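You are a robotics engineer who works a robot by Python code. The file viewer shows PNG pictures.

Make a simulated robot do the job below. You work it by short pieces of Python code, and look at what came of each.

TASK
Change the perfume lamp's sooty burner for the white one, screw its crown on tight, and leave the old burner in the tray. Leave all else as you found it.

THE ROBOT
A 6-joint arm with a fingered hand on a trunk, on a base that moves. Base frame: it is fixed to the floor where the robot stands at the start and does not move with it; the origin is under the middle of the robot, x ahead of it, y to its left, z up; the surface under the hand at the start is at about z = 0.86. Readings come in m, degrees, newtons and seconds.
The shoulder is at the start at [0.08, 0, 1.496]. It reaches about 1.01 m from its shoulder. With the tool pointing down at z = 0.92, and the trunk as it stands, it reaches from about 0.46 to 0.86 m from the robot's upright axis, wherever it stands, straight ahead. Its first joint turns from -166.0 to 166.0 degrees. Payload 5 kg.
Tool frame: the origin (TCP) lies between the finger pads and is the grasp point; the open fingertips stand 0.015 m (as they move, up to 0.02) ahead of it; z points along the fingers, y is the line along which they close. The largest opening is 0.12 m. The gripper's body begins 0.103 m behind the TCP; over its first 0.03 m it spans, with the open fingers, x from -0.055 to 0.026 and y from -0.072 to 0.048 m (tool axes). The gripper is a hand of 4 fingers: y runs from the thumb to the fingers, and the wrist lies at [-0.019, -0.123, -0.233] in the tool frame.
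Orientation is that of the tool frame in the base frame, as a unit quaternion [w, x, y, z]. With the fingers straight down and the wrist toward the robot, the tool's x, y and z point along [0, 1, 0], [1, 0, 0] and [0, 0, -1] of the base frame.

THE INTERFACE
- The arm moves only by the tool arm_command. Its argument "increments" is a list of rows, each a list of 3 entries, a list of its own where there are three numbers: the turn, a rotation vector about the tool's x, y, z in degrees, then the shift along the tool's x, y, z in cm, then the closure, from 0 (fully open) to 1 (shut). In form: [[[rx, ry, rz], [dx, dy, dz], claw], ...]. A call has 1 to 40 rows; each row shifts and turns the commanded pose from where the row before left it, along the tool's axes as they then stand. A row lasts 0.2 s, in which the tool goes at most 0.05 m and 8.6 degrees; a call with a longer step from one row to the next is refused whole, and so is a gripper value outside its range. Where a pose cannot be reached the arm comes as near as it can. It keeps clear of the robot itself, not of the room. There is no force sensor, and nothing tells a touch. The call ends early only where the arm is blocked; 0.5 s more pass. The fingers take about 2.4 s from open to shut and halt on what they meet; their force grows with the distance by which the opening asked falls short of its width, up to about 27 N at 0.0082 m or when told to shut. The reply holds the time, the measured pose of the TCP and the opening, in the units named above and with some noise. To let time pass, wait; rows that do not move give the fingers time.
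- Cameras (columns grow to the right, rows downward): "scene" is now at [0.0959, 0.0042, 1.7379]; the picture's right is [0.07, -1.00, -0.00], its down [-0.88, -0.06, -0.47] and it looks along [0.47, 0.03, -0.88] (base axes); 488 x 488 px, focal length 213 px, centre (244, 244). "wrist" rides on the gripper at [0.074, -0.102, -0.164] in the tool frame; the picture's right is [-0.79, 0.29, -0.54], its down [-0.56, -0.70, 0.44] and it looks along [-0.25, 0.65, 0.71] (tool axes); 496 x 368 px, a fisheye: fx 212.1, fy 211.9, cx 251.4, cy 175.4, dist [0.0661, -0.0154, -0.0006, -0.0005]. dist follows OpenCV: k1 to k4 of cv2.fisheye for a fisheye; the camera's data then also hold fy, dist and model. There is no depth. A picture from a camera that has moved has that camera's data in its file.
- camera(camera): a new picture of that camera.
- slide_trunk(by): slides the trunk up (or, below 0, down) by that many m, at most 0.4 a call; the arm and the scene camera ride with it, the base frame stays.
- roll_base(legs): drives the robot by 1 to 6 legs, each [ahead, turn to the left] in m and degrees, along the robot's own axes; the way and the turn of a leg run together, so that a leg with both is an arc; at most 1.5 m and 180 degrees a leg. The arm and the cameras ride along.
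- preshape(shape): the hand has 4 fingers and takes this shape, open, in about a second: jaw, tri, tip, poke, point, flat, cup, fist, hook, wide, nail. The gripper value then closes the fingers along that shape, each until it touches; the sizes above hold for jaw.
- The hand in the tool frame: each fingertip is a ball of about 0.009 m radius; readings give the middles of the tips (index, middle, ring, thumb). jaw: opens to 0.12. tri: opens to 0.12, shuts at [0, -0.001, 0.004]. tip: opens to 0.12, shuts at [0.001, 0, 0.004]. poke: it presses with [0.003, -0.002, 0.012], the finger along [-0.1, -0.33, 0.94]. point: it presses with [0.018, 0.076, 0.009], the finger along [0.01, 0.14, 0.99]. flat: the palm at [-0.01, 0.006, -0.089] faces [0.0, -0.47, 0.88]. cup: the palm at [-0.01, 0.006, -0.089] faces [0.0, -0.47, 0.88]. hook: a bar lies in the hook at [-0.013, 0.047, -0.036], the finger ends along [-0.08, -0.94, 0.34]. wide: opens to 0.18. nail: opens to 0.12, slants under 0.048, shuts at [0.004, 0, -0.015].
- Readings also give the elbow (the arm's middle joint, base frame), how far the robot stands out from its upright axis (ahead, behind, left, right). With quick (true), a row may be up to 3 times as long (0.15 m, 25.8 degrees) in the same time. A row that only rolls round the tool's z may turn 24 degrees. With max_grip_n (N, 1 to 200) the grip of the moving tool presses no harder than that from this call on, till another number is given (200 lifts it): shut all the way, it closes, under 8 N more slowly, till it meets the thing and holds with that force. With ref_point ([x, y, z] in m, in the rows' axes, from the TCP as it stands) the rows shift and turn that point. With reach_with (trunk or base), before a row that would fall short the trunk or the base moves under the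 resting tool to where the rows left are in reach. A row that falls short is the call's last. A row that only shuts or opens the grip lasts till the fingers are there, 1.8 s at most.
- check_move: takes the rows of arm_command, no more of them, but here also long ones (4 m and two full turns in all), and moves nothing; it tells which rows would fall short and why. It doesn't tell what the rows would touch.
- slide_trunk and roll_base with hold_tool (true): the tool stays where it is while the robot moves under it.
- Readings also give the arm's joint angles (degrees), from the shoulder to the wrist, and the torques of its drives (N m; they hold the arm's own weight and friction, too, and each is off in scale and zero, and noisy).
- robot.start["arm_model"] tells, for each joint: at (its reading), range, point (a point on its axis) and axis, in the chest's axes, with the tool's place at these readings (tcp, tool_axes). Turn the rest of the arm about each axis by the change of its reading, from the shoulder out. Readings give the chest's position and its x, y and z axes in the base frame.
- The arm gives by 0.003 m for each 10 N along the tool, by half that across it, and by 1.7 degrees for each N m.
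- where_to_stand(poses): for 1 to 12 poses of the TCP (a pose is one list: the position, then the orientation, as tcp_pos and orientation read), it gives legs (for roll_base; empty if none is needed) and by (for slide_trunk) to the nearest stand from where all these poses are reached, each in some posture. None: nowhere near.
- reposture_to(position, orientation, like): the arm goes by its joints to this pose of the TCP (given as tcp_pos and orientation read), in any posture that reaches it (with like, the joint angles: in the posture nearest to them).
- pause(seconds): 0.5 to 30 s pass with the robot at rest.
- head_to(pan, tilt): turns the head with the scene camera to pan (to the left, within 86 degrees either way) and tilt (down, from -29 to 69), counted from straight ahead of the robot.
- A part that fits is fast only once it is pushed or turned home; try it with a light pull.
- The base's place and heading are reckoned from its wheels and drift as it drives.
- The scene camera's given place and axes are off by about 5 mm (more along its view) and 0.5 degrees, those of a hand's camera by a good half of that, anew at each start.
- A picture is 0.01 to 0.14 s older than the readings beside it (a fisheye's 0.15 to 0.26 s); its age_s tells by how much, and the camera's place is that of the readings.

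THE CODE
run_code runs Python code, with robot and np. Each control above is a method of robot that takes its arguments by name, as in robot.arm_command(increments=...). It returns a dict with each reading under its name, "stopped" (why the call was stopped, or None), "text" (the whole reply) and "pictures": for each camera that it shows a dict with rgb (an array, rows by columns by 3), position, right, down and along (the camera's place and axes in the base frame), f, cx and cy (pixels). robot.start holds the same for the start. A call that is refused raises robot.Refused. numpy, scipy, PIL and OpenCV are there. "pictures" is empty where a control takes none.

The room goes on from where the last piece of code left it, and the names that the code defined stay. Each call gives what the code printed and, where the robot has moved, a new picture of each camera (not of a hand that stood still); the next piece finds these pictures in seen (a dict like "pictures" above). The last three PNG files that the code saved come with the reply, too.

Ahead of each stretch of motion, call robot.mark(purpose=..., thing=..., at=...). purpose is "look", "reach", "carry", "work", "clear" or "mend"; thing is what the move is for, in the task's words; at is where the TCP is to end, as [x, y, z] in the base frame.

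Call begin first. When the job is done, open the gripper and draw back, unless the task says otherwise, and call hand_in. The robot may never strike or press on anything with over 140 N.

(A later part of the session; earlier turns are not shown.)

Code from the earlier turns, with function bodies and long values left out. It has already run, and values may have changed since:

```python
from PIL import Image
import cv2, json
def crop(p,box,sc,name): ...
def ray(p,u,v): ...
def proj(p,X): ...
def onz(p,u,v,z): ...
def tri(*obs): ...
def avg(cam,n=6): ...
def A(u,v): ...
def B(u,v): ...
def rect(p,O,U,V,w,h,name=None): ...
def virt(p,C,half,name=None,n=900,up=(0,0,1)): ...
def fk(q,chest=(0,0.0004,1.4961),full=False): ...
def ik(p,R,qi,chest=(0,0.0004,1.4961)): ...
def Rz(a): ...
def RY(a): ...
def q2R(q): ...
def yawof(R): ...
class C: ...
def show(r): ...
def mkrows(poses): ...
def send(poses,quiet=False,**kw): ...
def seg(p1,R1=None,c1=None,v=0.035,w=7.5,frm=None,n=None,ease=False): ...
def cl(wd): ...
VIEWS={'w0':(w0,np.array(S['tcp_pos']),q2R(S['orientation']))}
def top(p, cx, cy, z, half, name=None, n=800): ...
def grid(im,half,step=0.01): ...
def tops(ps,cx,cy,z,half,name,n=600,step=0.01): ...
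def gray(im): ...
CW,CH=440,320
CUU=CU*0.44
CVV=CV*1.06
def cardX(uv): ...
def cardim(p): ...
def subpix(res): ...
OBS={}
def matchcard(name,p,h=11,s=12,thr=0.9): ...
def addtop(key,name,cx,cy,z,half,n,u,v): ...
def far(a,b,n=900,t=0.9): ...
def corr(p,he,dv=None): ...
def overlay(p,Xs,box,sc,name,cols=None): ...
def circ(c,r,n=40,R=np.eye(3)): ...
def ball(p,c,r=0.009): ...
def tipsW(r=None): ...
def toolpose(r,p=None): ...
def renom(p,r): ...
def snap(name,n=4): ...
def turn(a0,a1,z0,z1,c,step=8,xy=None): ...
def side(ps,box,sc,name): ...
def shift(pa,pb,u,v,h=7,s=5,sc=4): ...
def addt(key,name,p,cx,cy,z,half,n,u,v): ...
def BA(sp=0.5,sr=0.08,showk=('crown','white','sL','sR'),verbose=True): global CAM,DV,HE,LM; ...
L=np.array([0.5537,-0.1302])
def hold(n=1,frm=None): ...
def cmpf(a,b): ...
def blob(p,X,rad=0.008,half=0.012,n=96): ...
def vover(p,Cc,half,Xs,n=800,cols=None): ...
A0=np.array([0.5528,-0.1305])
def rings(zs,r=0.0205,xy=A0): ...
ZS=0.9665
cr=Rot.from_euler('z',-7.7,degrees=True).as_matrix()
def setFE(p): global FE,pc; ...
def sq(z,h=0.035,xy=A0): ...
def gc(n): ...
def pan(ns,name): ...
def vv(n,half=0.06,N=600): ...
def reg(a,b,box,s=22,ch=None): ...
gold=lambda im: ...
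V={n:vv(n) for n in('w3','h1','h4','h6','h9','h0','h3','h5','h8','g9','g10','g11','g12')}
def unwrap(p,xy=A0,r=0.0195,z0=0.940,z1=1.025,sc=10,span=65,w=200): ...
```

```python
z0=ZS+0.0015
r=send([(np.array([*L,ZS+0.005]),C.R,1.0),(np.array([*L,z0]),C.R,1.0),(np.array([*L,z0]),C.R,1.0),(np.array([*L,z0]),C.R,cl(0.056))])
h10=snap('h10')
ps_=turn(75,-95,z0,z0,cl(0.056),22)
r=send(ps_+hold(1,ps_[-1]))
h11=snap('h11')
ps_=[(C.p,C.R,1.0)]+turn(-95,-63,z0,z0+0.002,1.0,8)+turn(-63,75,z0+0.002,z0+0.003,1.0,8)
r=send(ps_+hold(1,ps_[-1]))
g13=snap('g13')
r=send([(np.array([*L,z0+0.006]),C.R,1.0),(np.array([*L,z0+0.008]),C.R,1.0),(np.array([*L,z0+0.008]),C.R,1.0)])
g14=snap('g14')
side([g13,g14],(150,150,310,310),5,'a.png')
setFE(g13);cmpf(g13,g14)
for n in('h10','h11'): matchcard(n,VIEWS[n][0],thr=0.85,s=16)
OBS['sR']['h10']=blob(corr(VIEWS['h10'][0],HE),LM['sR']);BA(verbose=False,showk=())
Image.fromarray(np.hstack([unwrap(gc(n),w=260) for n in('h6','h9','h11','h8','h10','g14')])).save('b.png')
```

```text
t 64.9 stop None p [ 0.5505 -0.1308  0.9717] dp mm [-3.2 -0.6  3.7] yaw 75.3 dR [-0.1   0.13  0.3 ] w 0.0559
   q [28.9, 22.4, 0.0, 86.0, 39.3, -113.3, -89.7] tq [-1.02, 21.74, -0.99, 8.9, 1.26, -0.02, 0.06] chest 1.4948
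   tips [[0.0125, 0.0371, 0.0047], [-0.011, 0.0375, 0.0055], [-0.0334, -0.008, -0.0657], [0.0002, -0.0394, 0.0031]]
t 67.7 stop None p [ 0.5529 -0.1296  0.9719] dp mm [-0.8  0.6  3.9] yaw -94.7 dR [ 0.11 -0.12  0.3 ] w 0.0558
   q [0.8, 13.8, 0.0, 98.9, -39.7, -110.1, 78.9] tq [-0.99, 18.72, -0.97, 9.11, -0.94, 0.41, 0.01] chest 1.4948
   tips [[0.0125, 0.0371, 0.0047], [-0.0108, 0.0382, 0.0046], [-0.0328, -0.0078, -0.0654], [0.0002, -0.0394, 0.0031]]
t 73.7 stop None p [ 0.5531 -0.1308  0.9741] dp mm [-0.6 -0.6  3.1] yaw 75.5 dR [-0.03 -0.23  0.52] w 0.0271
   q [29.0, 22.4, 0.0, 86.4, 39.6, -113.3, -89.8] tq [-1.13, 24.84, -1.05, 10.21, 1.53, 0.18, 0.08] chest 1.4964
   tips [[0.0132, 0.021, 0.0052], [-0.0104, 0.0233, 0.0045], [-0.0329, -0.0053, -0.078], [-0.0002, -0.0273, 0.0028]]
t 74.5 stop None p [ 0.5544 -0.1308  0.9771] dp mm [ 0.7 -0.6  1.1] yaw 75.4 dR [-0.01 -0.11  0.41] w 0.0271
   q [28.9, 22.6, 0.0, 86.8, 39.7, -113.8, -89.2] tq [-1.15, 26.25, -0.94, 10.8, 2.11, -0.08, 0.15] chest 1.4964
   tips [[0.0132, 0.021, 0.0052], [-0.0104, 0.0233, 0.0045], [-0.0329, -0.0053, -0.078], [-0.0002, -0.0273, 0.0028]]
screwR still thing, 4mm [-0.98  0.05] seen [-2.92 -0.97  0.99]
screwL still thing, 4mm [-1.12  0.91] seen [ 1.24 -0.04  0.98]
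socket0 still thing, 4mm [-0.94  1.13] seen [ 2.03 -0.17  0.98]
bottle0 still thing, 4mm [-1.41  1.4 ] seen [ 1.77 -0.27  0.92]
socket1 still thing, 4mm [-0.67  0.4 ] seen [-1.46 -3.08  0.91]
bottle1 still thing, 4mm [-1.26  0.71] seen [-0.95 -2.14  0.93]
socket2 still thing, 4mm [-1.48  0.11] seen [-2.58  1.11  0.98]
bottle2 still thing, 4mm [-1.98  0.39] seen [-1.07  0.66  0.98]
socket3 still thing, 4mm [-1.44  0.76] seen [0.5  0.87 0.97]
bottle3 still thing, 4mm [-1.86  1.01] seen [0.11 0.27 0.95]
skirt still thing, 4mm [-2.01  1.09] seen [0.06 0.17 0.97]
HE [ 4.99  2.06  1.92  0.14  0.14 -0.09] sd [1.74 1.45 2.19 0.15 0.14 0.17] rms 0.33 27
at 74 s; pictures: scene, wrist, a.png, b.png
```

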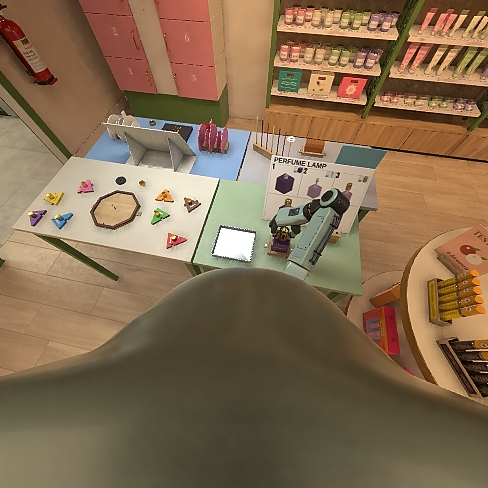

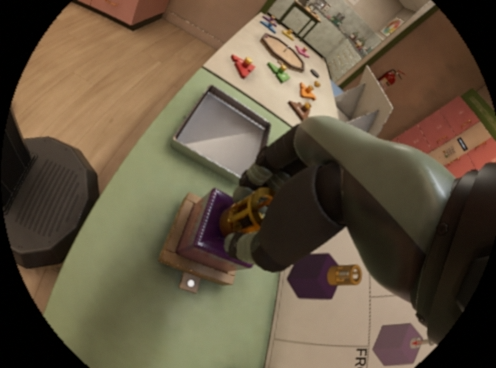

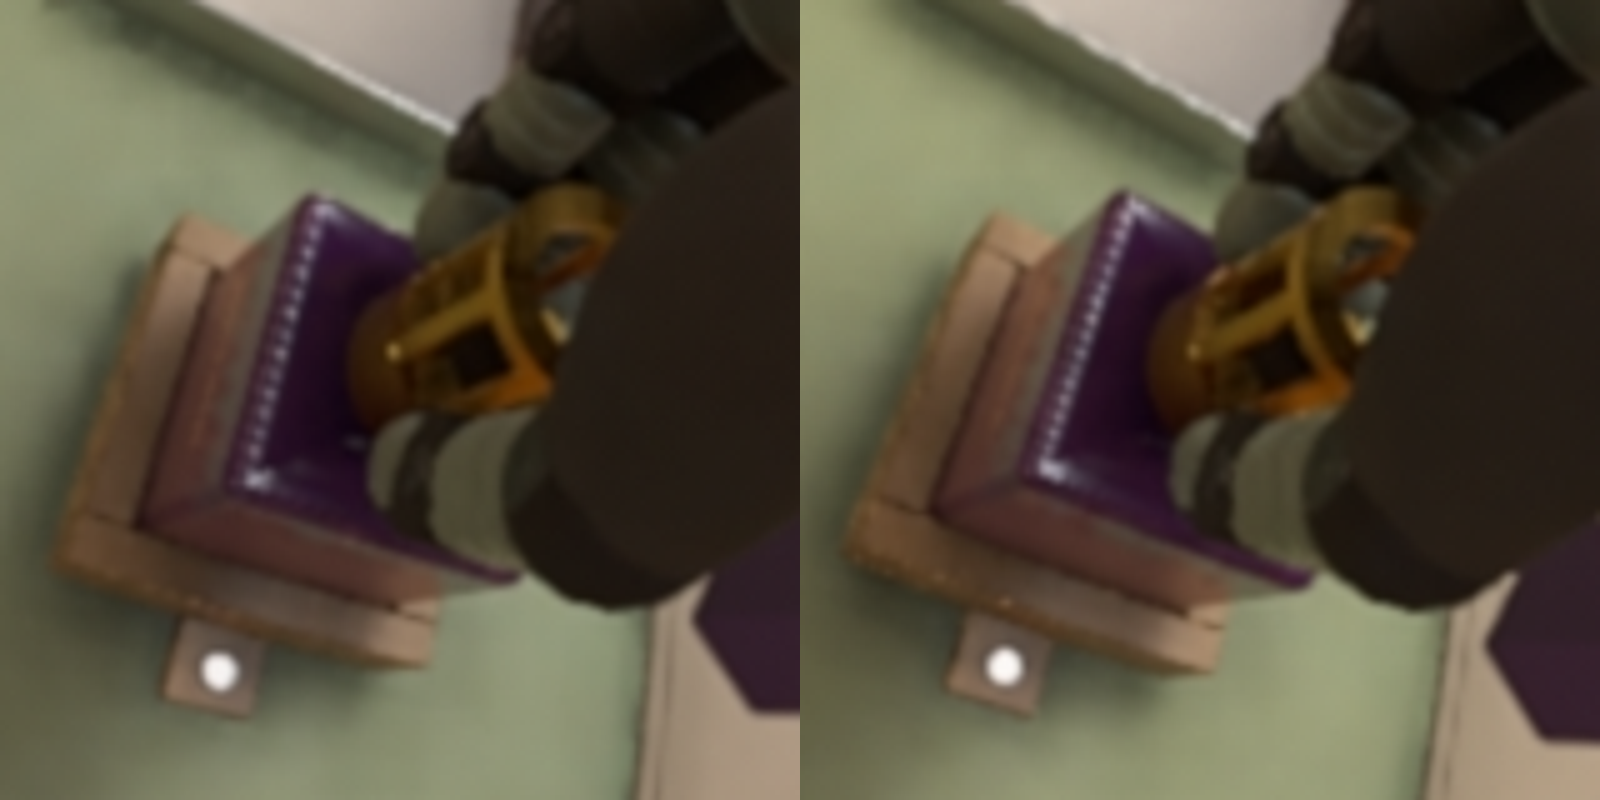

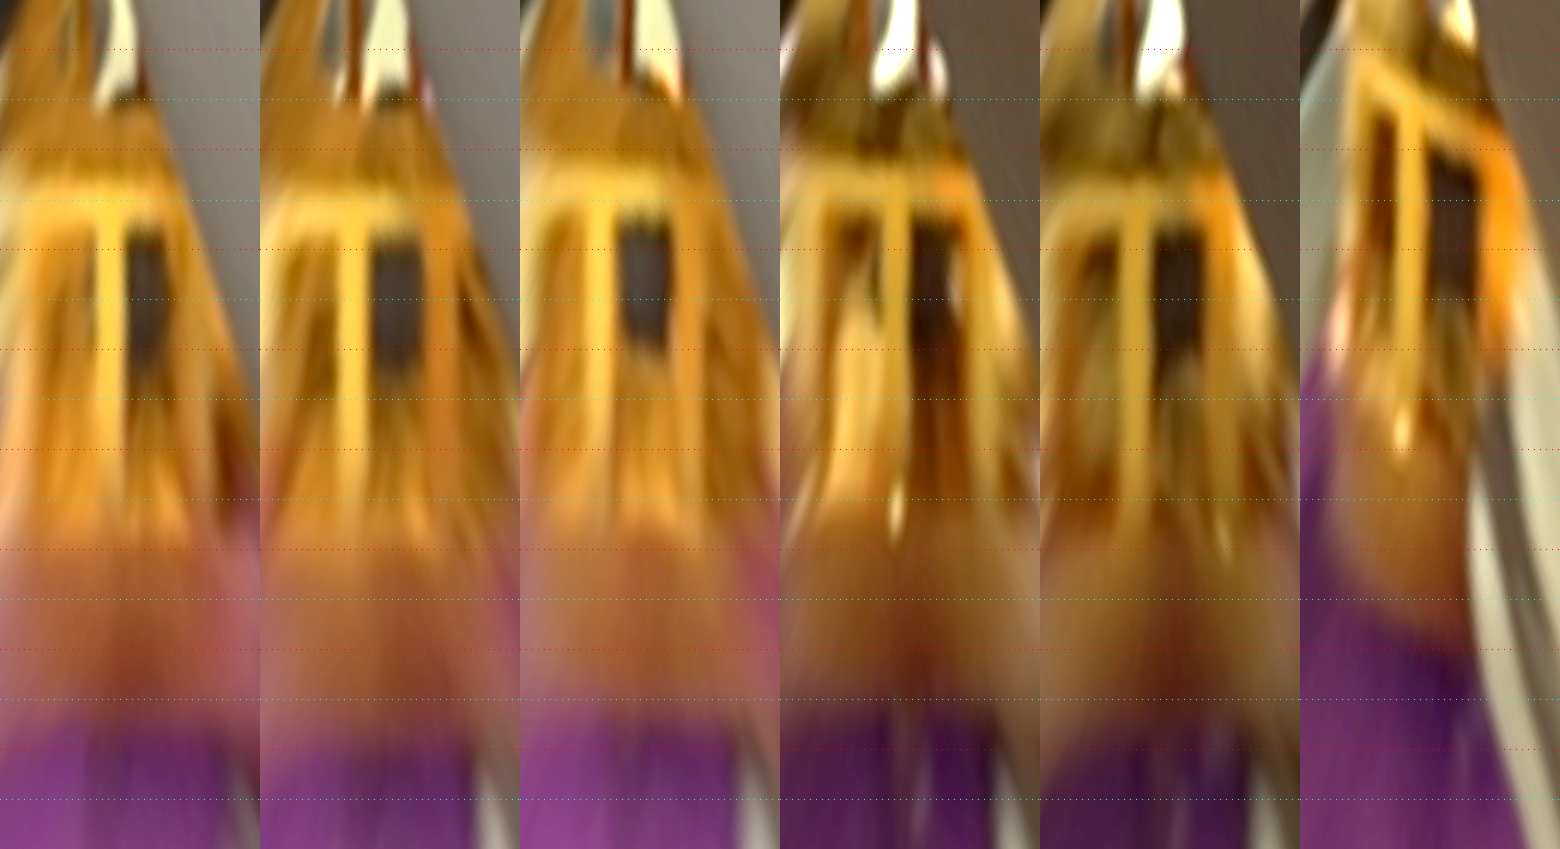

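```python
for n in('g14','g12','g10'):
    matchcard(n,VIEWS[n][0],thr=0.85,s=16);OBS['sR'][n]=blob(corr(VIEWS[n][0],HE),LM['sR'])
BA(verbose=False,showk=())
def pan(ns,name):
    ims=[vover(gc(n),[*A0,0.95],0.075,rings([1.005,0.97,0.95],0.0197)+[sq(0.94),sq(0.888,0.046)],n=700) for n in ns]
    for im,n in zip(ims,ns): cv2.putText(im,n,(10,30),0,1,(255,255,0),2)
    Image.fromarray(np.vstack([np.hstack(ims[:2]),np.hstack(ims[2:])])).save(name)
pan(['h10','g10','g12','g14'],'a.png')
s3=avg('scene');crop(s3,(255,205,315,265),14,'b.png')
```

```text
HE [ 5.4   2.02  2.09  0.18  0.1  -0.04] sd [1.73 1.44 2.18 0.15 0.13 0.17] rms 0.35 26
at 74 s; pictures: a.png, b.png
```

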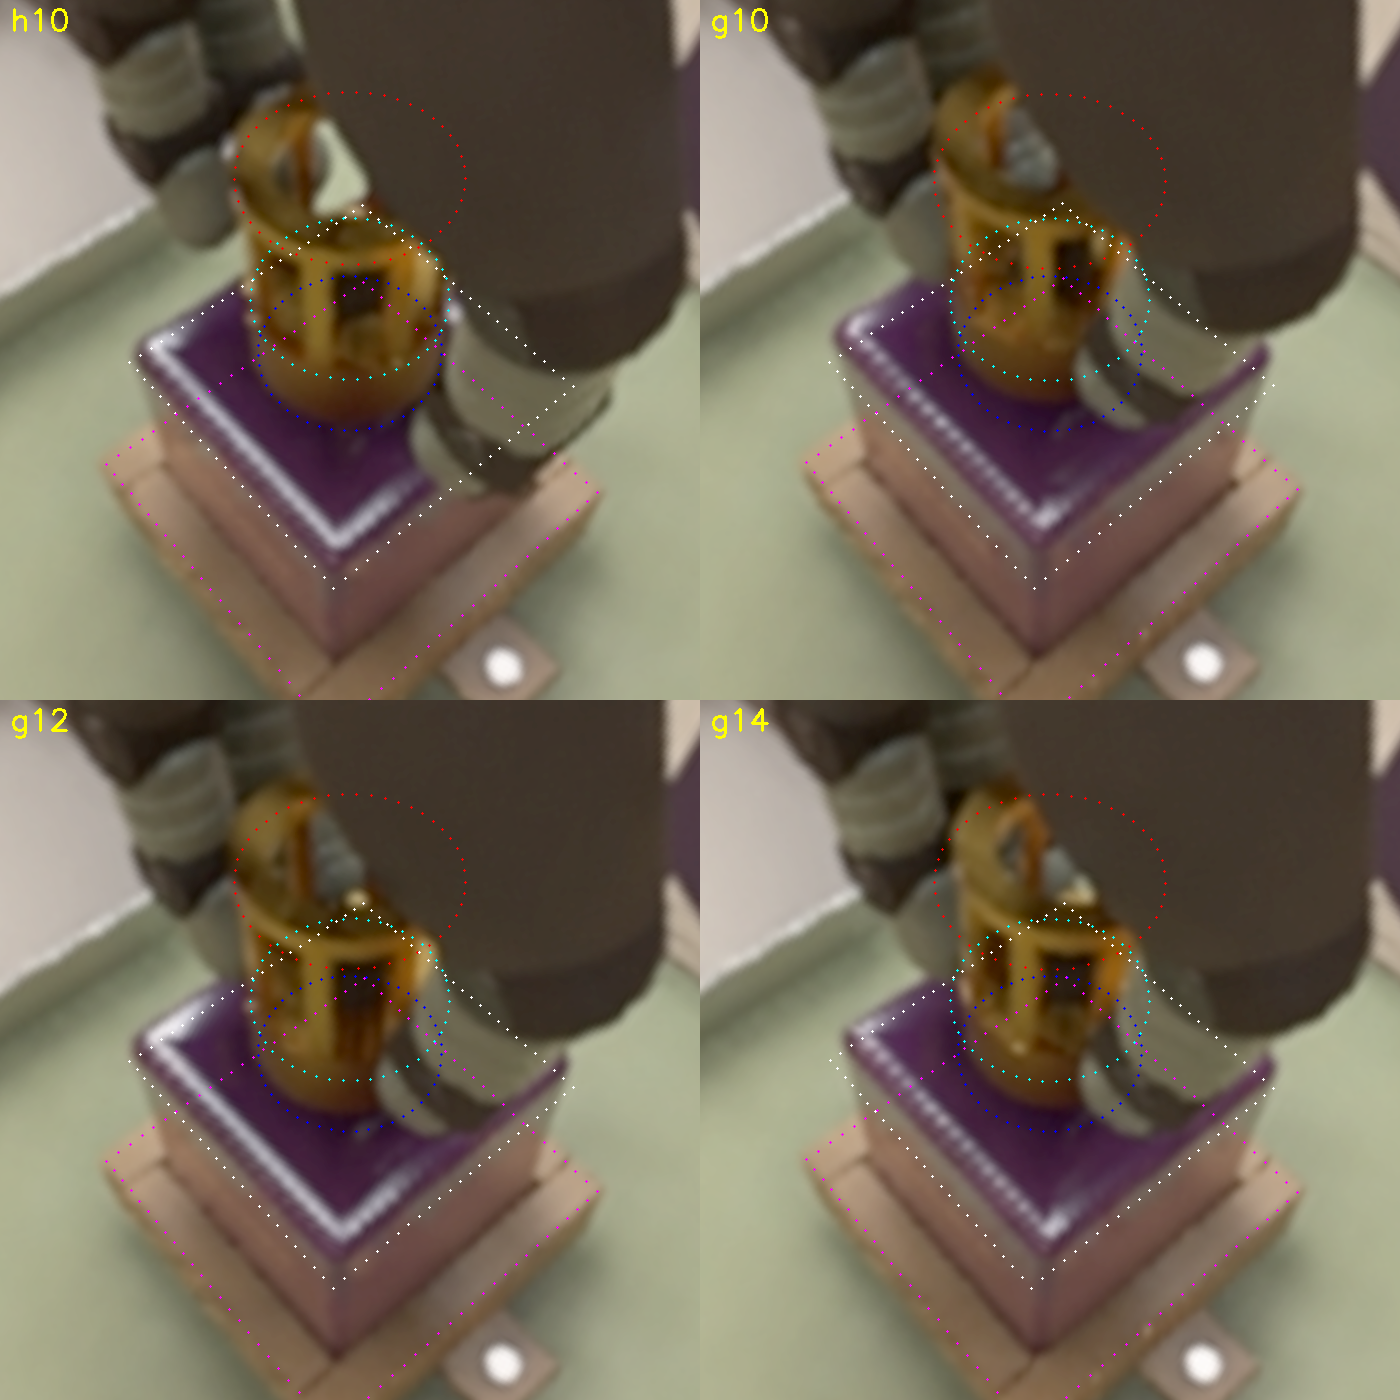

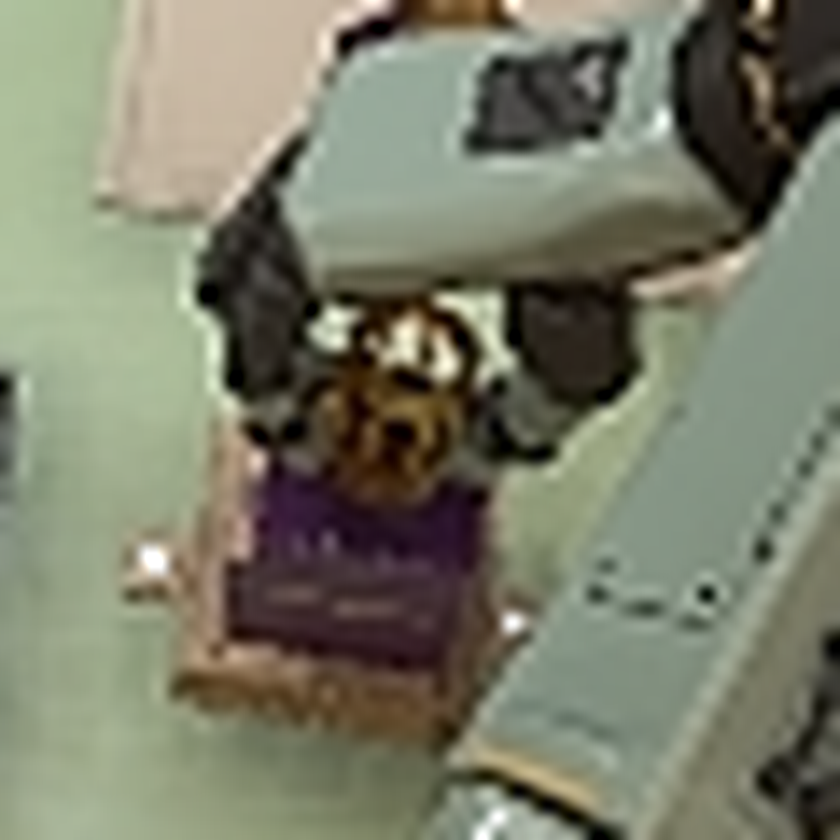

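```python
from scipy.ndimage import map_coordinates, gaussian_filter1d
def samp(p,X):
    q=proj(p,X.reshape(-1,3));return np.stack([map_coordinates(p['rgb'][...,k].astype(float),[q[:,1],q[:,0]],order=3) for k in range(3)],-1).reshape(*X.shape[:-1],3)
def edge(prof,s):
    a,b=prof[:len(s)//6].mean(0),prof[-len(s)//6:].mean(0);t=(prof-a)@(b-a)/((b-a)@(b-a));return s[0]+(s[-1]-s[0])*(1-np.clip(t,0,1).mean())
def bottle_edges(p,sides,z=0.942):
    out={}
    for nm,(nrm,t0,t1) in sides.items():
        nv=cr@np.array([*nrm,0.]);tv=np.cross([0,0,1],nv);s=np.linspace(0.029,0.040,67);t=np.linspace(t0,t1,20)
        X=np.array([*A0,z])+s[:,None,None]*nv+t[None,:,None]*tv;pr=samp(p,X).mean(1);out[nm]=edge(pr,s)*1000
    return out
def crownprof(p,xy,r=0.0197,a=(-35,-5)):
    a0=np.arctan2(*(p['position'][:2]-xy)[::-1]);zs=np.linspace(0.94,1.02,321);an=a0+np.radians(np.linspace(*a,30))
    AA,ZZ=np.meshgrid(an,zs);return zs,samp(p,np.stack([xy[0]+r*np.cos(AA),xy[1]+r*np.sin(AA),ZZ],-1)).mean(1)
import matplotlib;matplotlib.use('Agg');import matplotlib.pyplot as plt
fig,ax=plt.subplots(2,2,figsize=(16,12))
for row,(ns,sides) in enumerate(((('w3','h1','h4','h6','h9','h11'),dict(px=((1,0),-0.02,0.025),py=((0,1),-0.03,-0.012),my=((0,-1),0.02,0.03))),(('h0','h3','h5','h8','h10'),dict(mx=((-1,0),-0.025,0.025),my=((0,-1),-0.03,-0.018),py=((0,1),0.018,0.03))))):
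    e0=None
    for n in ns:
        p=gc(n);e=bottle_edges(p,sides);e0=e0 or e;d={k:e[k]-e0[k] for k in e}
        dx=d['px'] if 'px' in d else -d['mx'];dy=(d['py']-d['my'])/2
        xy=A0+(cr@[dx,dy,0])[:2]/1000;zs,pr=crownprof(p,xy,a=(-45,10))
        g=pr[:,1]/(pr[:,2]+pr[:,1]);m=(zs>0.944)&(zs<0.962);zb=edge(g[m,None],zs[m])
        lum=gaussian_filter1d(pr.sum(1),2);m2=(zs>1.001)&(zs<1.013);dl=np.gradient(lum);zt=zs[m2][np.argmin(dl[m2])];m3=(zs>0.996)&(zs<1.008);zl=zs[m3][np.argmax(dl[m3])]
        print(n,{k:round(v,2) for k,v in e.items()},'dx,dy',round(dx,2),round(dy,2),'skirt bottom',round(zb*1000,2),'ring low',round(zl*1000,2),'ring top',round(zt*1000,2))
        ax[row,0].plot(zs,g,label=n);ax[row,1].plot(zs,lum,label=n)
    ax[row,0].legend();ax[row,0].grid();ax[row,1].grid()
plt.tight_layout();plt.savefig('a.png')
Image.fromarray(np.hstack([rect(gc(n),cardX([x0,35])[0],CUU*130/CW,CVV*140/CH,650,700) for n,x0 in(('h8',150),('w2',290))])).save('b.png')
```

```text
Traceback (most recent call last):
  File "code37", line 16, in <module>
    import matplotlib;matplotlib.use('Agg');import matplotlib.pyplot as plt
    ^^^^^^^^^^^^^^^^^
ModuleNotFoundError: No module named 'matplotlib'
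at 74 s; pictures: none, as the robot has not moved
```

```python
COL=[(0,0,0),(255,0,0),(0,160,0),(0,0,255),(255,0,255),(0,180,180),(255,140,0)]
def plot(curves,w=800,h=500):
    im=np.full((h,w,3),255,np.uint8);lo=min(c[2].min() for c in curves);hi=max(c[2].max() for c in curves)
    for k in range(0,81,5): cv2.line(im,(int(k/80*w),0),(int(k/80*w),h),(220,220,220));cv2.putText(im,str(940+k),(int(k/80*w),h-5),0,0.4,(0,0,0))
    for j,(n,x,y) in enumerate(curves):
        P=np.c_[(x-0.94)/0.08*w,(1-(y-lo)/(hi-lo))*(h-30)+5].astype(np.int32);cv2.polylines(im,[P],False,COL[j],1,cv2.LINE_AA);cv2.putText(im,n,(10,20+18*j),0,0.6,COL[j],2)
    return im
rowsim=[]
for row,(ns,sides) in enumerate(((('w3','h1','h4','h6','h9','h11'),dict(px=((1,0),-0.02,0.025),py=((0,1),-0.03,-0.012),my=((0,-1),0.02,0.03))),(('h0','h3','h5','h8','h10'),dict(mx=((-1,0),-0.025,0.025),my=((0,-1),-0.03,-0.018),py=((0,1),0.018,0.03))))):
    e0=None;c1=[];c2=[]
    for n in ns:
        p=gc(n);e=bottle_edges(p,sides);e0=e0 or e;d={k:e[k]-e0[k] for k in e}
        dx=d['px'] if 'px' in d else -d['mx'];dy=(d['py']-d['my'])/2
        xy=A0+(cr@[dx,dy,0])[:2]/1000;zs,pr=crownprof(p,xy,a=(-45,10))
        g=pr[:,1]/(pr[:,2]+pr[:,1]);m=(zs>0.944)&(zs<0.962);zb=edge(g[m,None],zs[m])
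        lum=gaussian_filter1d(pr.sum(1),2);m2=(zs>1.001)&(zs<1.013);dl=np.gradient(lum);zt=zs[m2][np.argmin(dl[m2])];m3=(zs>0.996)&(zs<1.008);zl=zs[m3][np.argmax(dl[m3])]
        print(n,{k:round(float(v),2) for k,v in e.items()},'dx,dy',round(dx,2),round(dy,2),'skirt bottom',round(zb*1000,2),'ring low',round(zl*1000,2),'ring top',round(zt*1000,2))
        c1.append((n,zs,g));c2.append((n,zs,lum))
    rowsim.append(np.hstack([plot(c1),plot(c2)]))
Image.fromarray(np.vstack(rowsim)).save('a.png')
Image.fromarray(np.hstack([rect(gc(n),cardX([x0,35])[0],CUU*130/CW,CVV*140/CH,650,700) for n,x0 in(('h5',150),('w2',290))])).save('b.png')
```

```text
w3 {'px': 33.85, 'py': 34.27, 'my': 36.63} dx,dy 0.0 0.0 skirt bottom 952.15 ring low 1000.25 ring top 1005.25
h1 {'px': 31.46, 'py': 33.88, 'my': 37.36} dx,dy -2.39 -0.56 skirt bottom 953.96 ring low 1002.25 ring top 1007.25
h4 {'px': 32.87, 'py': 34.64, 'my': 36.17} dx,dy -0.98 0.41 skirt bottom 952.93 ring low 1001.75 ring top 1006.5
h6 {'px': 33.53, 'py': 33.98, 'my': 37.27} dx,dy -0.32 -0.47 skirt bottom 953.72 ring low 1002.25 ring top 1006.75
h9 {'px': 34.06, 'py': 34.52, 'my': 36.34} dx,dy 0.21 0.26 skirt bottom 953.48 ring low 1002.75 ring top 1007.0
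h11 {'px': 33.21, 'py': 33.91, 'my': 35.65} dx,dy -0.64 0.3 skirt bottom 954.64 ring low 1004.0 ring top 1008.5
h0 {'mx': 33.18, 'my': 31.19, 'py': 32.71} dx,dy -0.0 0.0 skirt bottom 953.39 ring low 1001.75 ring top 1012.75
h3 {'mx': 30.38, 'my': 30.68, 'py': 32.73} dx,dy 2.8 0.27 skirt bottom 950.47 ring low 998.0 ring top 1012.25
h5 {'mx': 30.47, 'my': 31.39, 'py': 32.75} dx,dy 2.71 -0.08 skirt bottom 949.84 ring low 998.25 ring top 1012.75
h8 {'mx': 34.33, 'my': 30.85, 'py': 31.69} dx,dy -1.14 -0.34 skirt bottom 957.38 ring low 1006.75 ring top 1011.25
h10 {'mx': 30.54, 'my': 30.87, 'py': 32.66} dx,dy 2.64 0.14 skirt bottom 950.69 ring low 1000.5 ring top 1004.75
at 74 s; pictures: a.png, b.png
```

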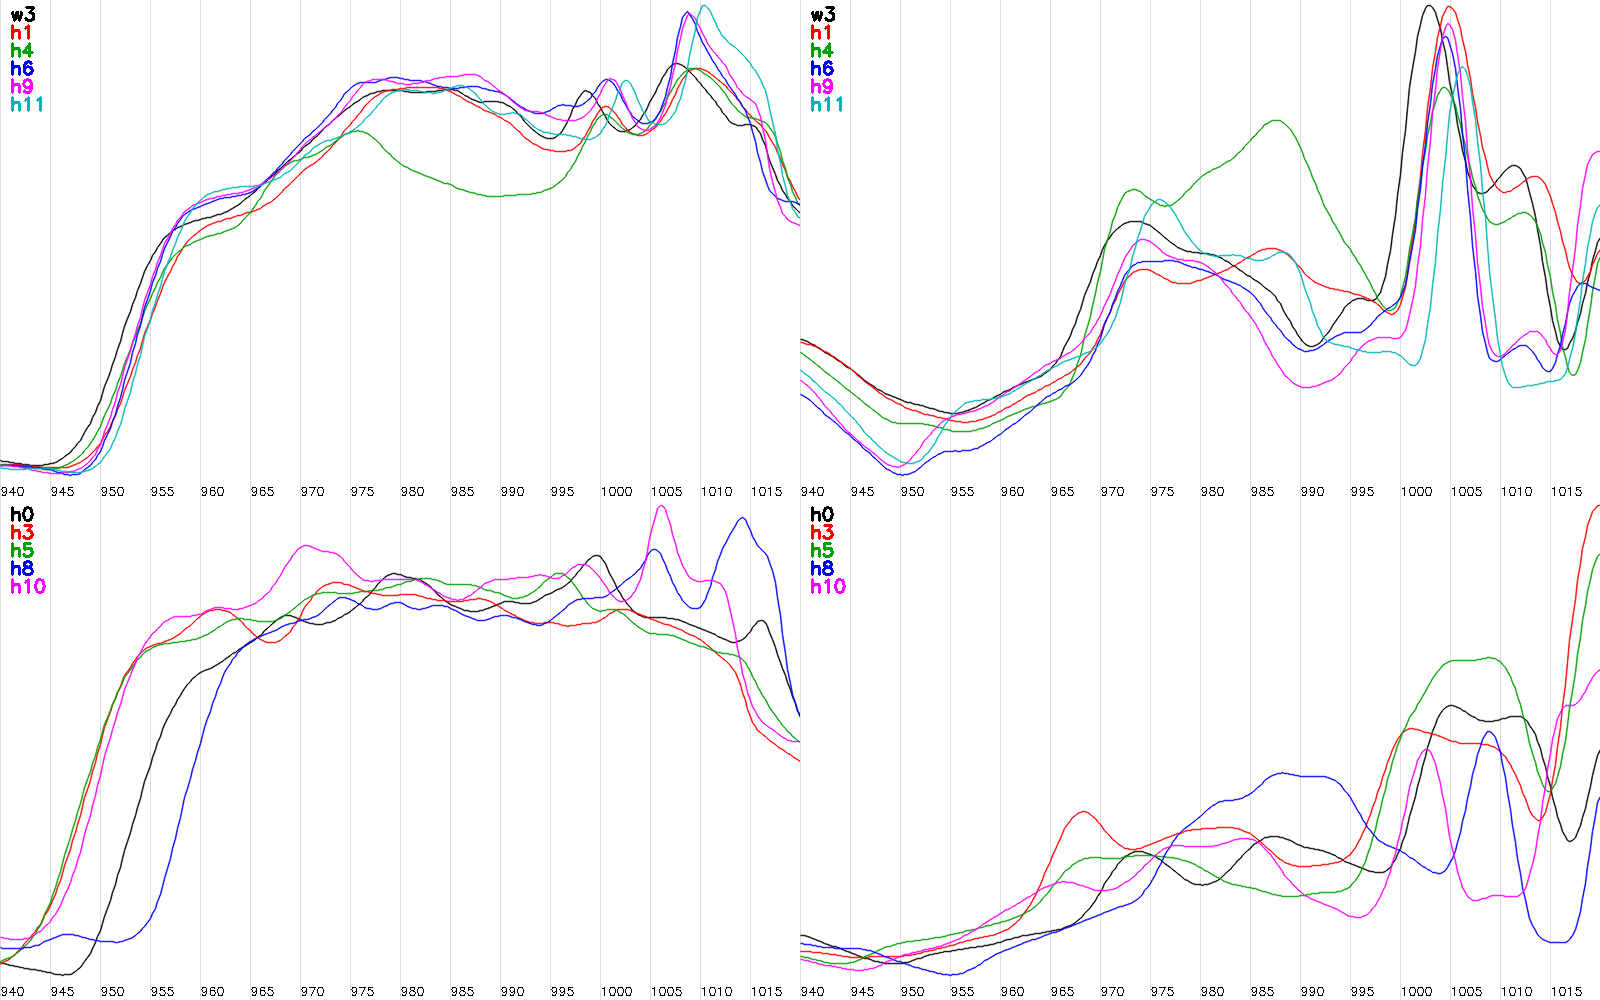

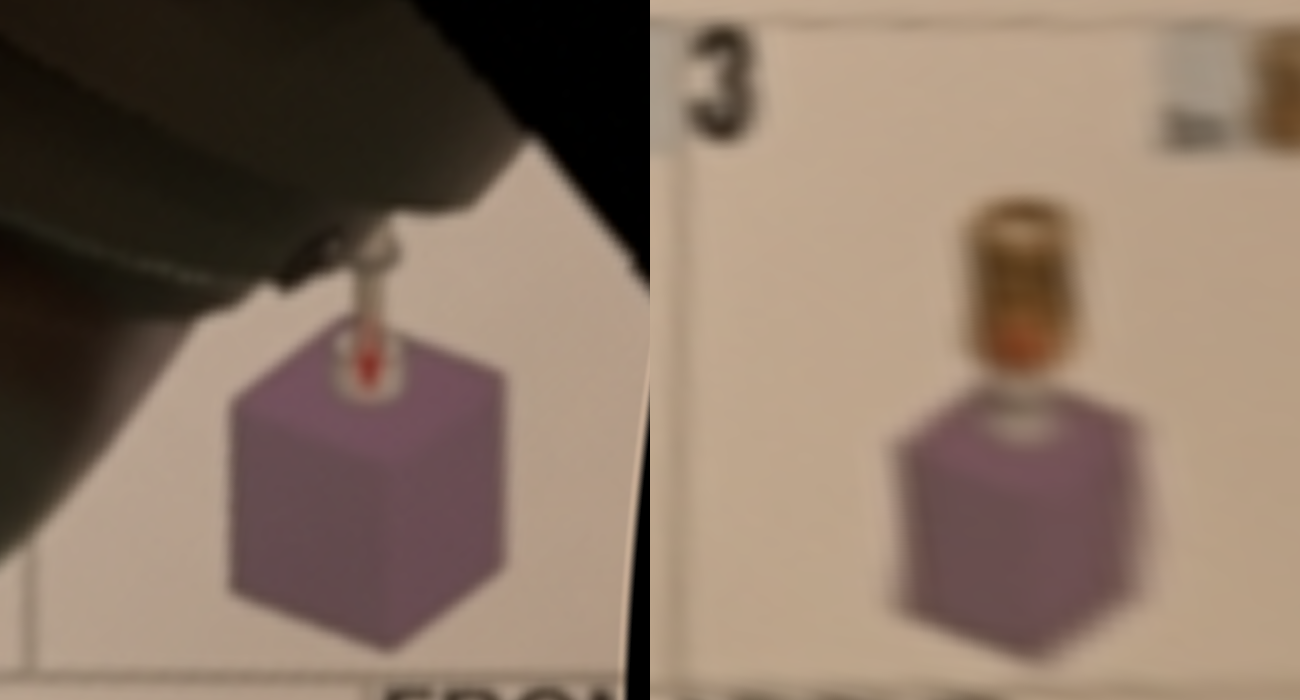

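```python
def unscrew(z0,tag):
    r=send([(np.array([*L,z0+0.004]),C.R,1.0),(np.array([*L,z0]),C.R,1.0),(np.array([*L,z0]),C.R,1.0),(np.array([*L,z0]),C.R,cl(0.056))])
    a=snap(tag+'a')
    ps_=turn(75,-95,z0,z0,cl(0.056),22)
    r=send(ps_+hold(1,ps_[-1]));b=snap(tag+'b')
    ps_=[(C.p,C.R,1.0)]+turn(-95,-79,z0,z0+0.002,1.0,8)+turn(-79,67,z0+0.002,z0+0.002,1.0,13)+turn(67,75,z0+0.002,z0+0.003,1.0,8)
    ps_+=[(np.array([*L,z0+0.006]),RY(75),1.0)]+[(np.array([*L,z0+0.008]),RY(75),1.0)]*2
    r=send(ps_);c=snap(tag+'c')
    for n in(tag+'a',tag+'b',tag+'c'): matchcard(n,VIEWS[n][0],thr=0.85,s=16)
    for n in(tag+'a',tag+'c'): OBS['sR'][n]=blob(corr(VIEWS[n][0],HE),LM['sR'])
    BA(verbose=False,showk=())
unscrew(ZS+0.001,'k7')
pan(['k7a','k7b','g14','k7c'],'a.png')
```

```text
t 76.6 stop None p [ 0.5531 -0.1301  0.9727] dp mm [-0.6  0.1  5.2] yaw 75.4 dR [-0.03 -0.23  0.41] w 0.0559
   q [29.0, 22.5, 0.0, 86.1, 39.5, -113.2, -89.9] tq [-1.13, 21.36, -1.03, 9.01, 1.28, -0.03, 0.15] chest 1.4953
   tips [[0.0115, 0.0371, 0.005], [-0.0106, 0.037, 0.0052], [-0.0334, -0.0082, -0.0661], [-0.0004, -0.0389, 0.0041]]
t 79.4 stop None p [ 0.5519 -0.1317  0.9731] dp mm [-1.8 -1.5  5.6] yaw -94.8 dR [0.   0.   0.19] w 0.056
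   q [0.8, 13.7, 0.0, 99.1, -39.9, -110.3, 78.6] tq [-0.83, 18.56, -0.95, 9.04, -0.93, 0.48, 0.1] chest 1.4953
   tips [[0.0115, 0.0371, 0.005], [-0.0106, 0.037, 0.0052], [-0.0331, -0.0079, -0.0649], [-0.0004, -0.0389, 0.0041]]
t 84.6 stop None p [ 0.553  -0.1302  0.9786] dp mm [-0.7  0.   3.1] yaw 75.6 dR [-0.31  0.27  0.64] w 0.0267
   q [28.7, 22.8, 0.0, 86.6, 39.3, -114.0, -89.1] tq [-1.08, 26.66, -0.9, 11.12, 2.18, -0.06, 0.17] chest 1.4962
   tips [[0.0116, 0.0244, 0.0053], [-0.0125, 0.022, 0.0037], [-0.0336, -0.005, -0.0773], [-0.0003, -0.0263, 0.0029]]
HE [ 5.43  2.13  2.    0.19  0.09 -0.02] sd [1.72 1.43 2.18 0.15 0.13 0.17] rms 0.35 26
at 85 s; pictures: scene, wrist, a.png
```

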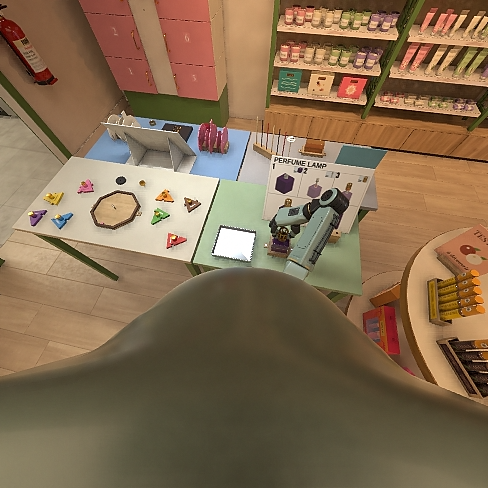

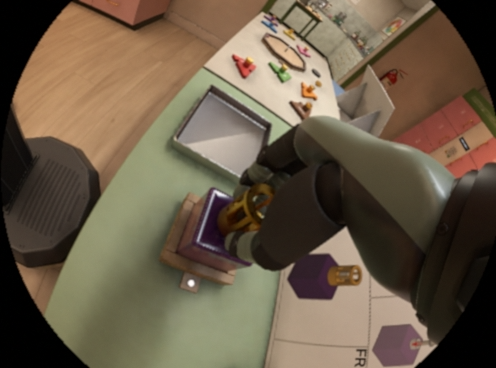

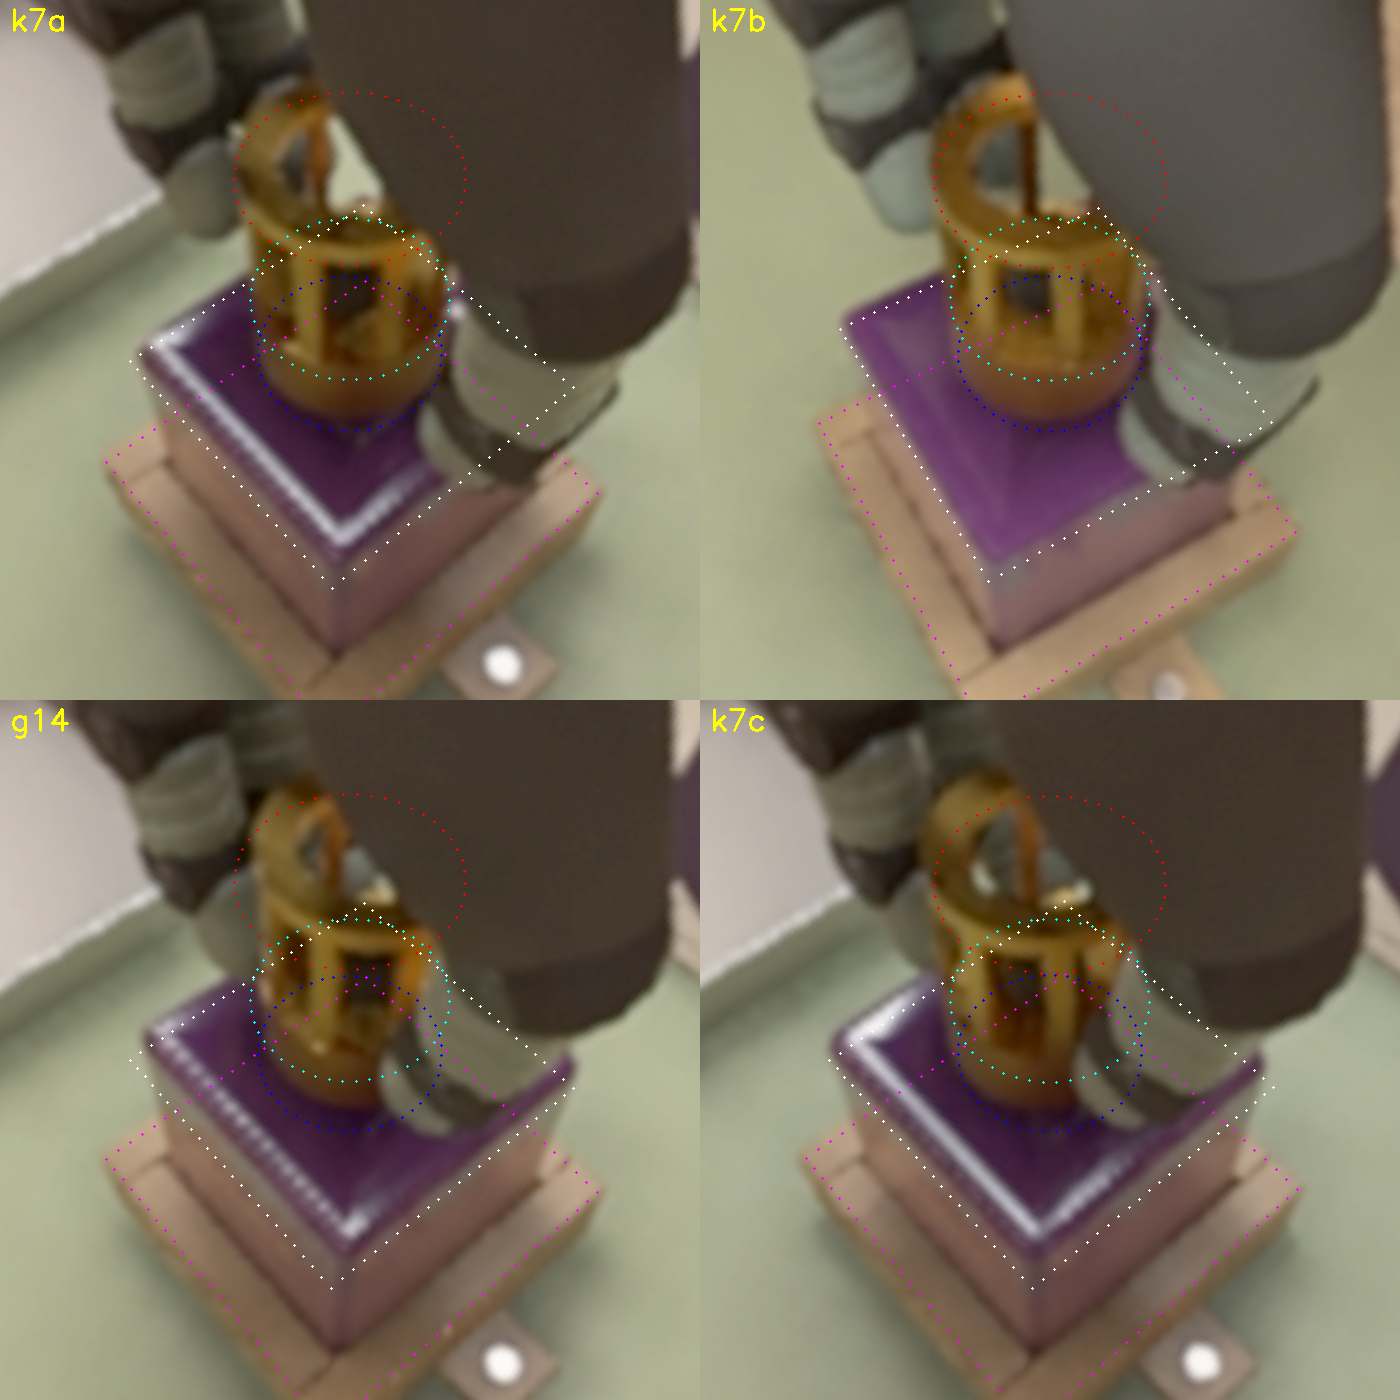

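```python
SID=dict(px=((1,0),-0.02,0.025),py=((0,1),-0.03,-0.012),my=((0,-1),0.02,0.03))
def rise(ns):
    e0=bottle_edges(gc('w3'),SID);c1=[];c2=[]
    for n in ns:
        p=gc(n);e=bottle_edges(p,SID);d={k:e[k]-e0[k] for k in e};dx=d['px'];dy=d['py']
        xy=A0+(cr@[dx,dy,0])[:2]/1000;zs,pr=crownprof(p,xy,a=(-45,10))
        g=pr[:,1]/(pr[:,2]+pr[:,1]);m=(zs>0.944)&(zs<0.964);zb=edge(g[m,None],zs[m])
        lum=gaussian_filter1d(pr.sum(1),2);m2=(zs>1.001)&(zs<1.015);dl=np.gradient(lum);zt=zs[m2][np.argmin(dl[m2])];m3=(zs>0.996)&(zs<1.010);zl=zs[m3][np.argmax(dl[m3])]
        print(n,{k:round(float(v),2) for k,v in d.items()},'skirt bottom',round(zb*1000,2),'ring low',round(zl*1000,2),'ring top',round(zt*1000,2))
        c1.append((n,zs,g));c2.append((n,zs,lum))
    Image.fromarray(np.hstack([plot(c1[-7:]),plot(c2[-7:])])).save('b.png')
rise(['w3','h4','h6','h9','h11','k7b'])
Image.fromarray(np.hstack([unwrap(gc(n),w=260) for n in('h9','h11','k7b','h8','h10','k7a')])).save('a.png')
```

```text
w3 {'px': 0.0, 'py': 0.0, 'my': 0.0} skirt bottom 952.33 ring low 1000.25 ring top 1014.25
h4 {'px': -0.97, 'py': 0.35, 'my': -0.46} skirt bottom 953.03 ring low 1001.5 ring top 1014.75
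h6 {'px': -0.32, 'py': -0.31, 'my': 0.65} skirt bottom 953.94 ring low 1002.5 ring top 1007.0
h9 {'px': 0.21, 'py': 0.24, 'my': -0.29} skirt bottom 953.49 ring low 1002.75 ring top 1007.0
h11 {'px': -0.65, 'py': -0.38, 'my': -0.97} skirt bottom 953.91 ring low 1003.25 ring top 1008.0
k7b {'px': 0.23, 'py': -0.22, 'my': 0.48} skirt bottom 955.53 ring low 1004.75 ring top 1009.0
at 85 s; pictures: b.png, a.png
```

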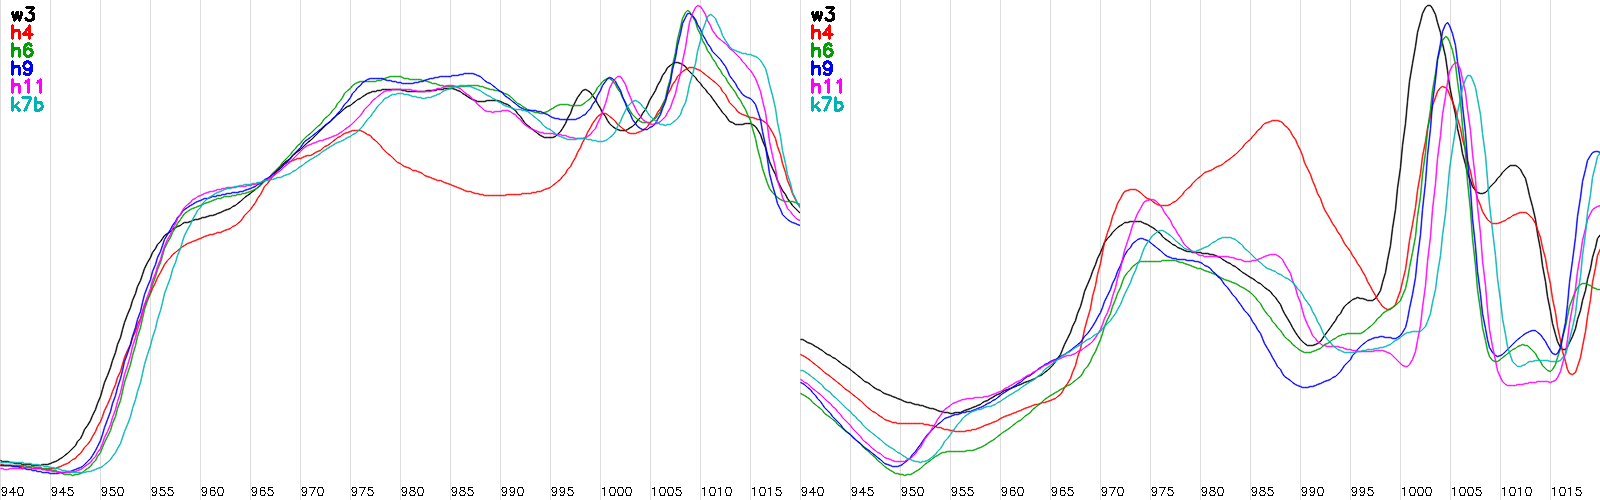

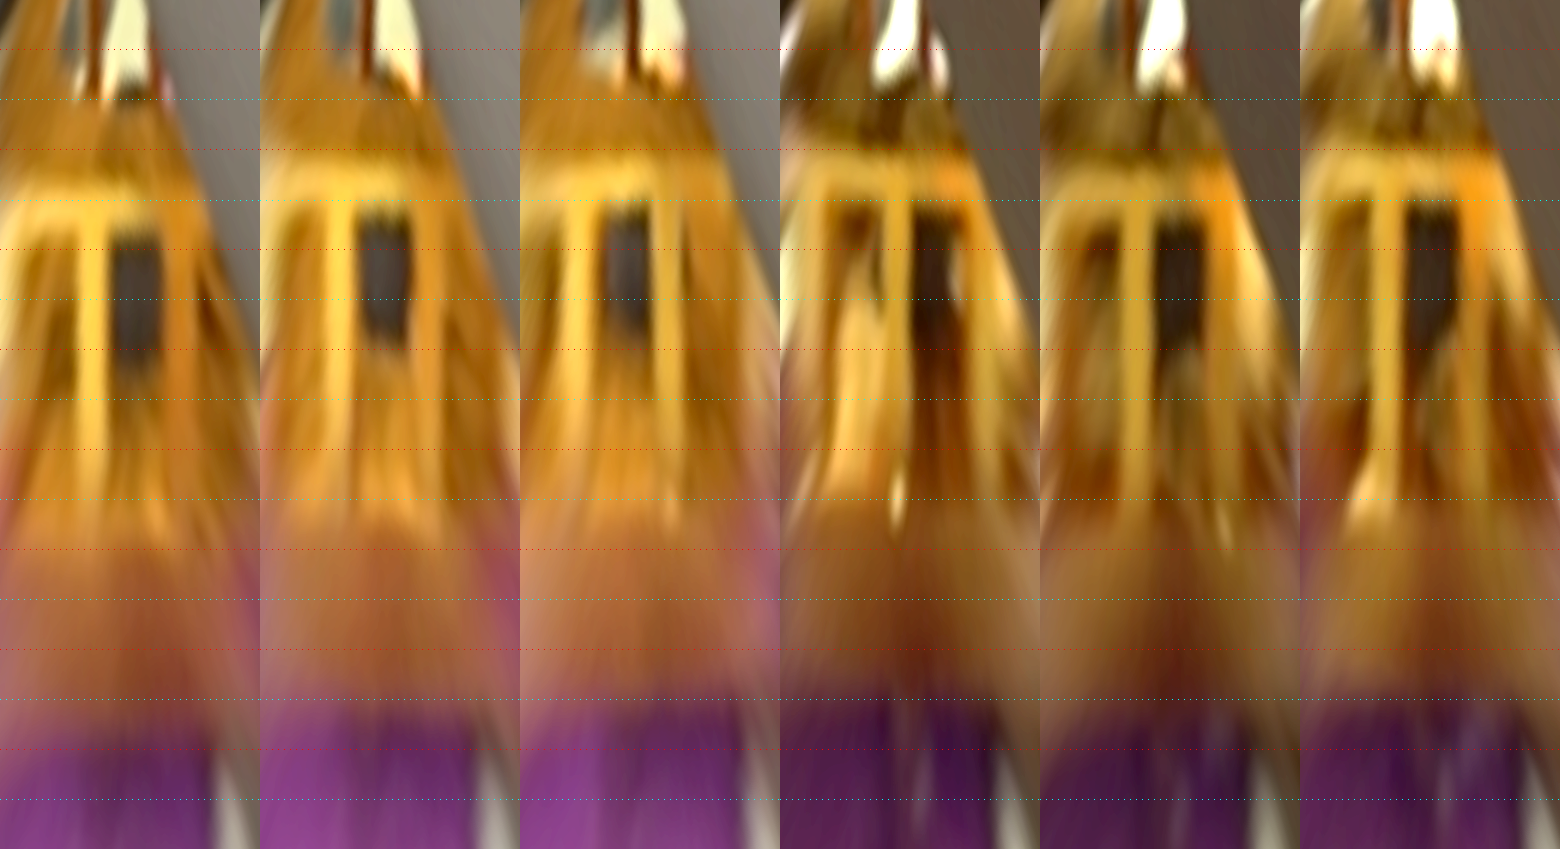

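```python
unscrew(ZS+0.0,'k8')
pan(['k8a','k8b','k7c','k8c'],'a.png');rise(['w3','h9','k7b','k8b'])
```

```text
t 86.7 stop None p [ 0.5539 -0.1311  0.9711] dp mm [ 0.2 -0.9  4.6] yaw 75.5 dR [-0.21  0.14  0.52] w 0.0559
   q [28.8, 22.5, 0.0, 85.8, 39.1, -113.1, -89.9] tq [-1.18, 22.07, -0.91, 8.94, 1.26, -0.04, 0.11] chest 1.4957
   tips [[0.0113, 0.0371, 0.0052], [-0.0104, 0.0367, 0.0052], [-0.0331, -0.0077, -0.0658], [0.0005, -0.0385, 0.0033]]
t 89.5 stop None p [ 0.5537 -0.13    0.9719] dp mm [0.  0.2 5.4] yaw -94.5 dR [-0.   -0.11  0.53] w 0.0559
   q [0.7, 13.7, 0.0, 99.0, -39.8, -110.1, 78.9] tq [-1.07, 18.69, -0.98, 9.1, -0.99, 0.41, 0.05] chest 1.4957
   tips [[0.0113, 0.0371, 0.0052], [-0.0104, 0.0367, 0.0052], [-0.0331, -0.0077, -0.0658], [0.0005, -0.0394, 0.0043]]
t 94.6 stop None p [ 0.5535 -0.1302  0.9765] dp mm [-0.2  0.   2. ] yaw 75.4 dR [0.   0.   0.41] w 0.0268
   q [29.0, 22.5, 0.0, 86.7, 39.6, -113.8, -89.3] tq [-1.11, 26.45, -1.02, 11.27, 2.03, -0.17, 0.22] chest 1.4964
   tips [[0.0111, 0.0225, 0.006], [-0.0119, 0.0231, 0.004], [-0.0327, -0.0056, -0.078], [0.0, -0.0261, 0.0032]]
HE [5.47 2.12 2.01 0.18 0.08 0.01] sd [1.72 1.43 2.18 0.14 0.13 0.17] rms 0.36 25
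w3 {'px': 0.0, 'py': 0.0, 'my': 0.0} skirt bottom 952.13 ring low 1000.0 ring top 1014.0
h9 {'px': 0.2, 'py': 0.22, 'my': -0.31} skirt bottom 953.19 ring low 1002.5 ring top 1006.75
k7b {'px': 0.22, 'py': -0.22, 'my': 0.48} skirt bottom 955.23 ring low 1004.5 ring top 1009.0
k8b {'px': 0.23, 'py': -0.15, 'my': -0.08} skirt bottom 955.04 ring low 1004.75 ring top 1009.25
at 95 s; pictures: scene, wrist, a.png, b.png
```

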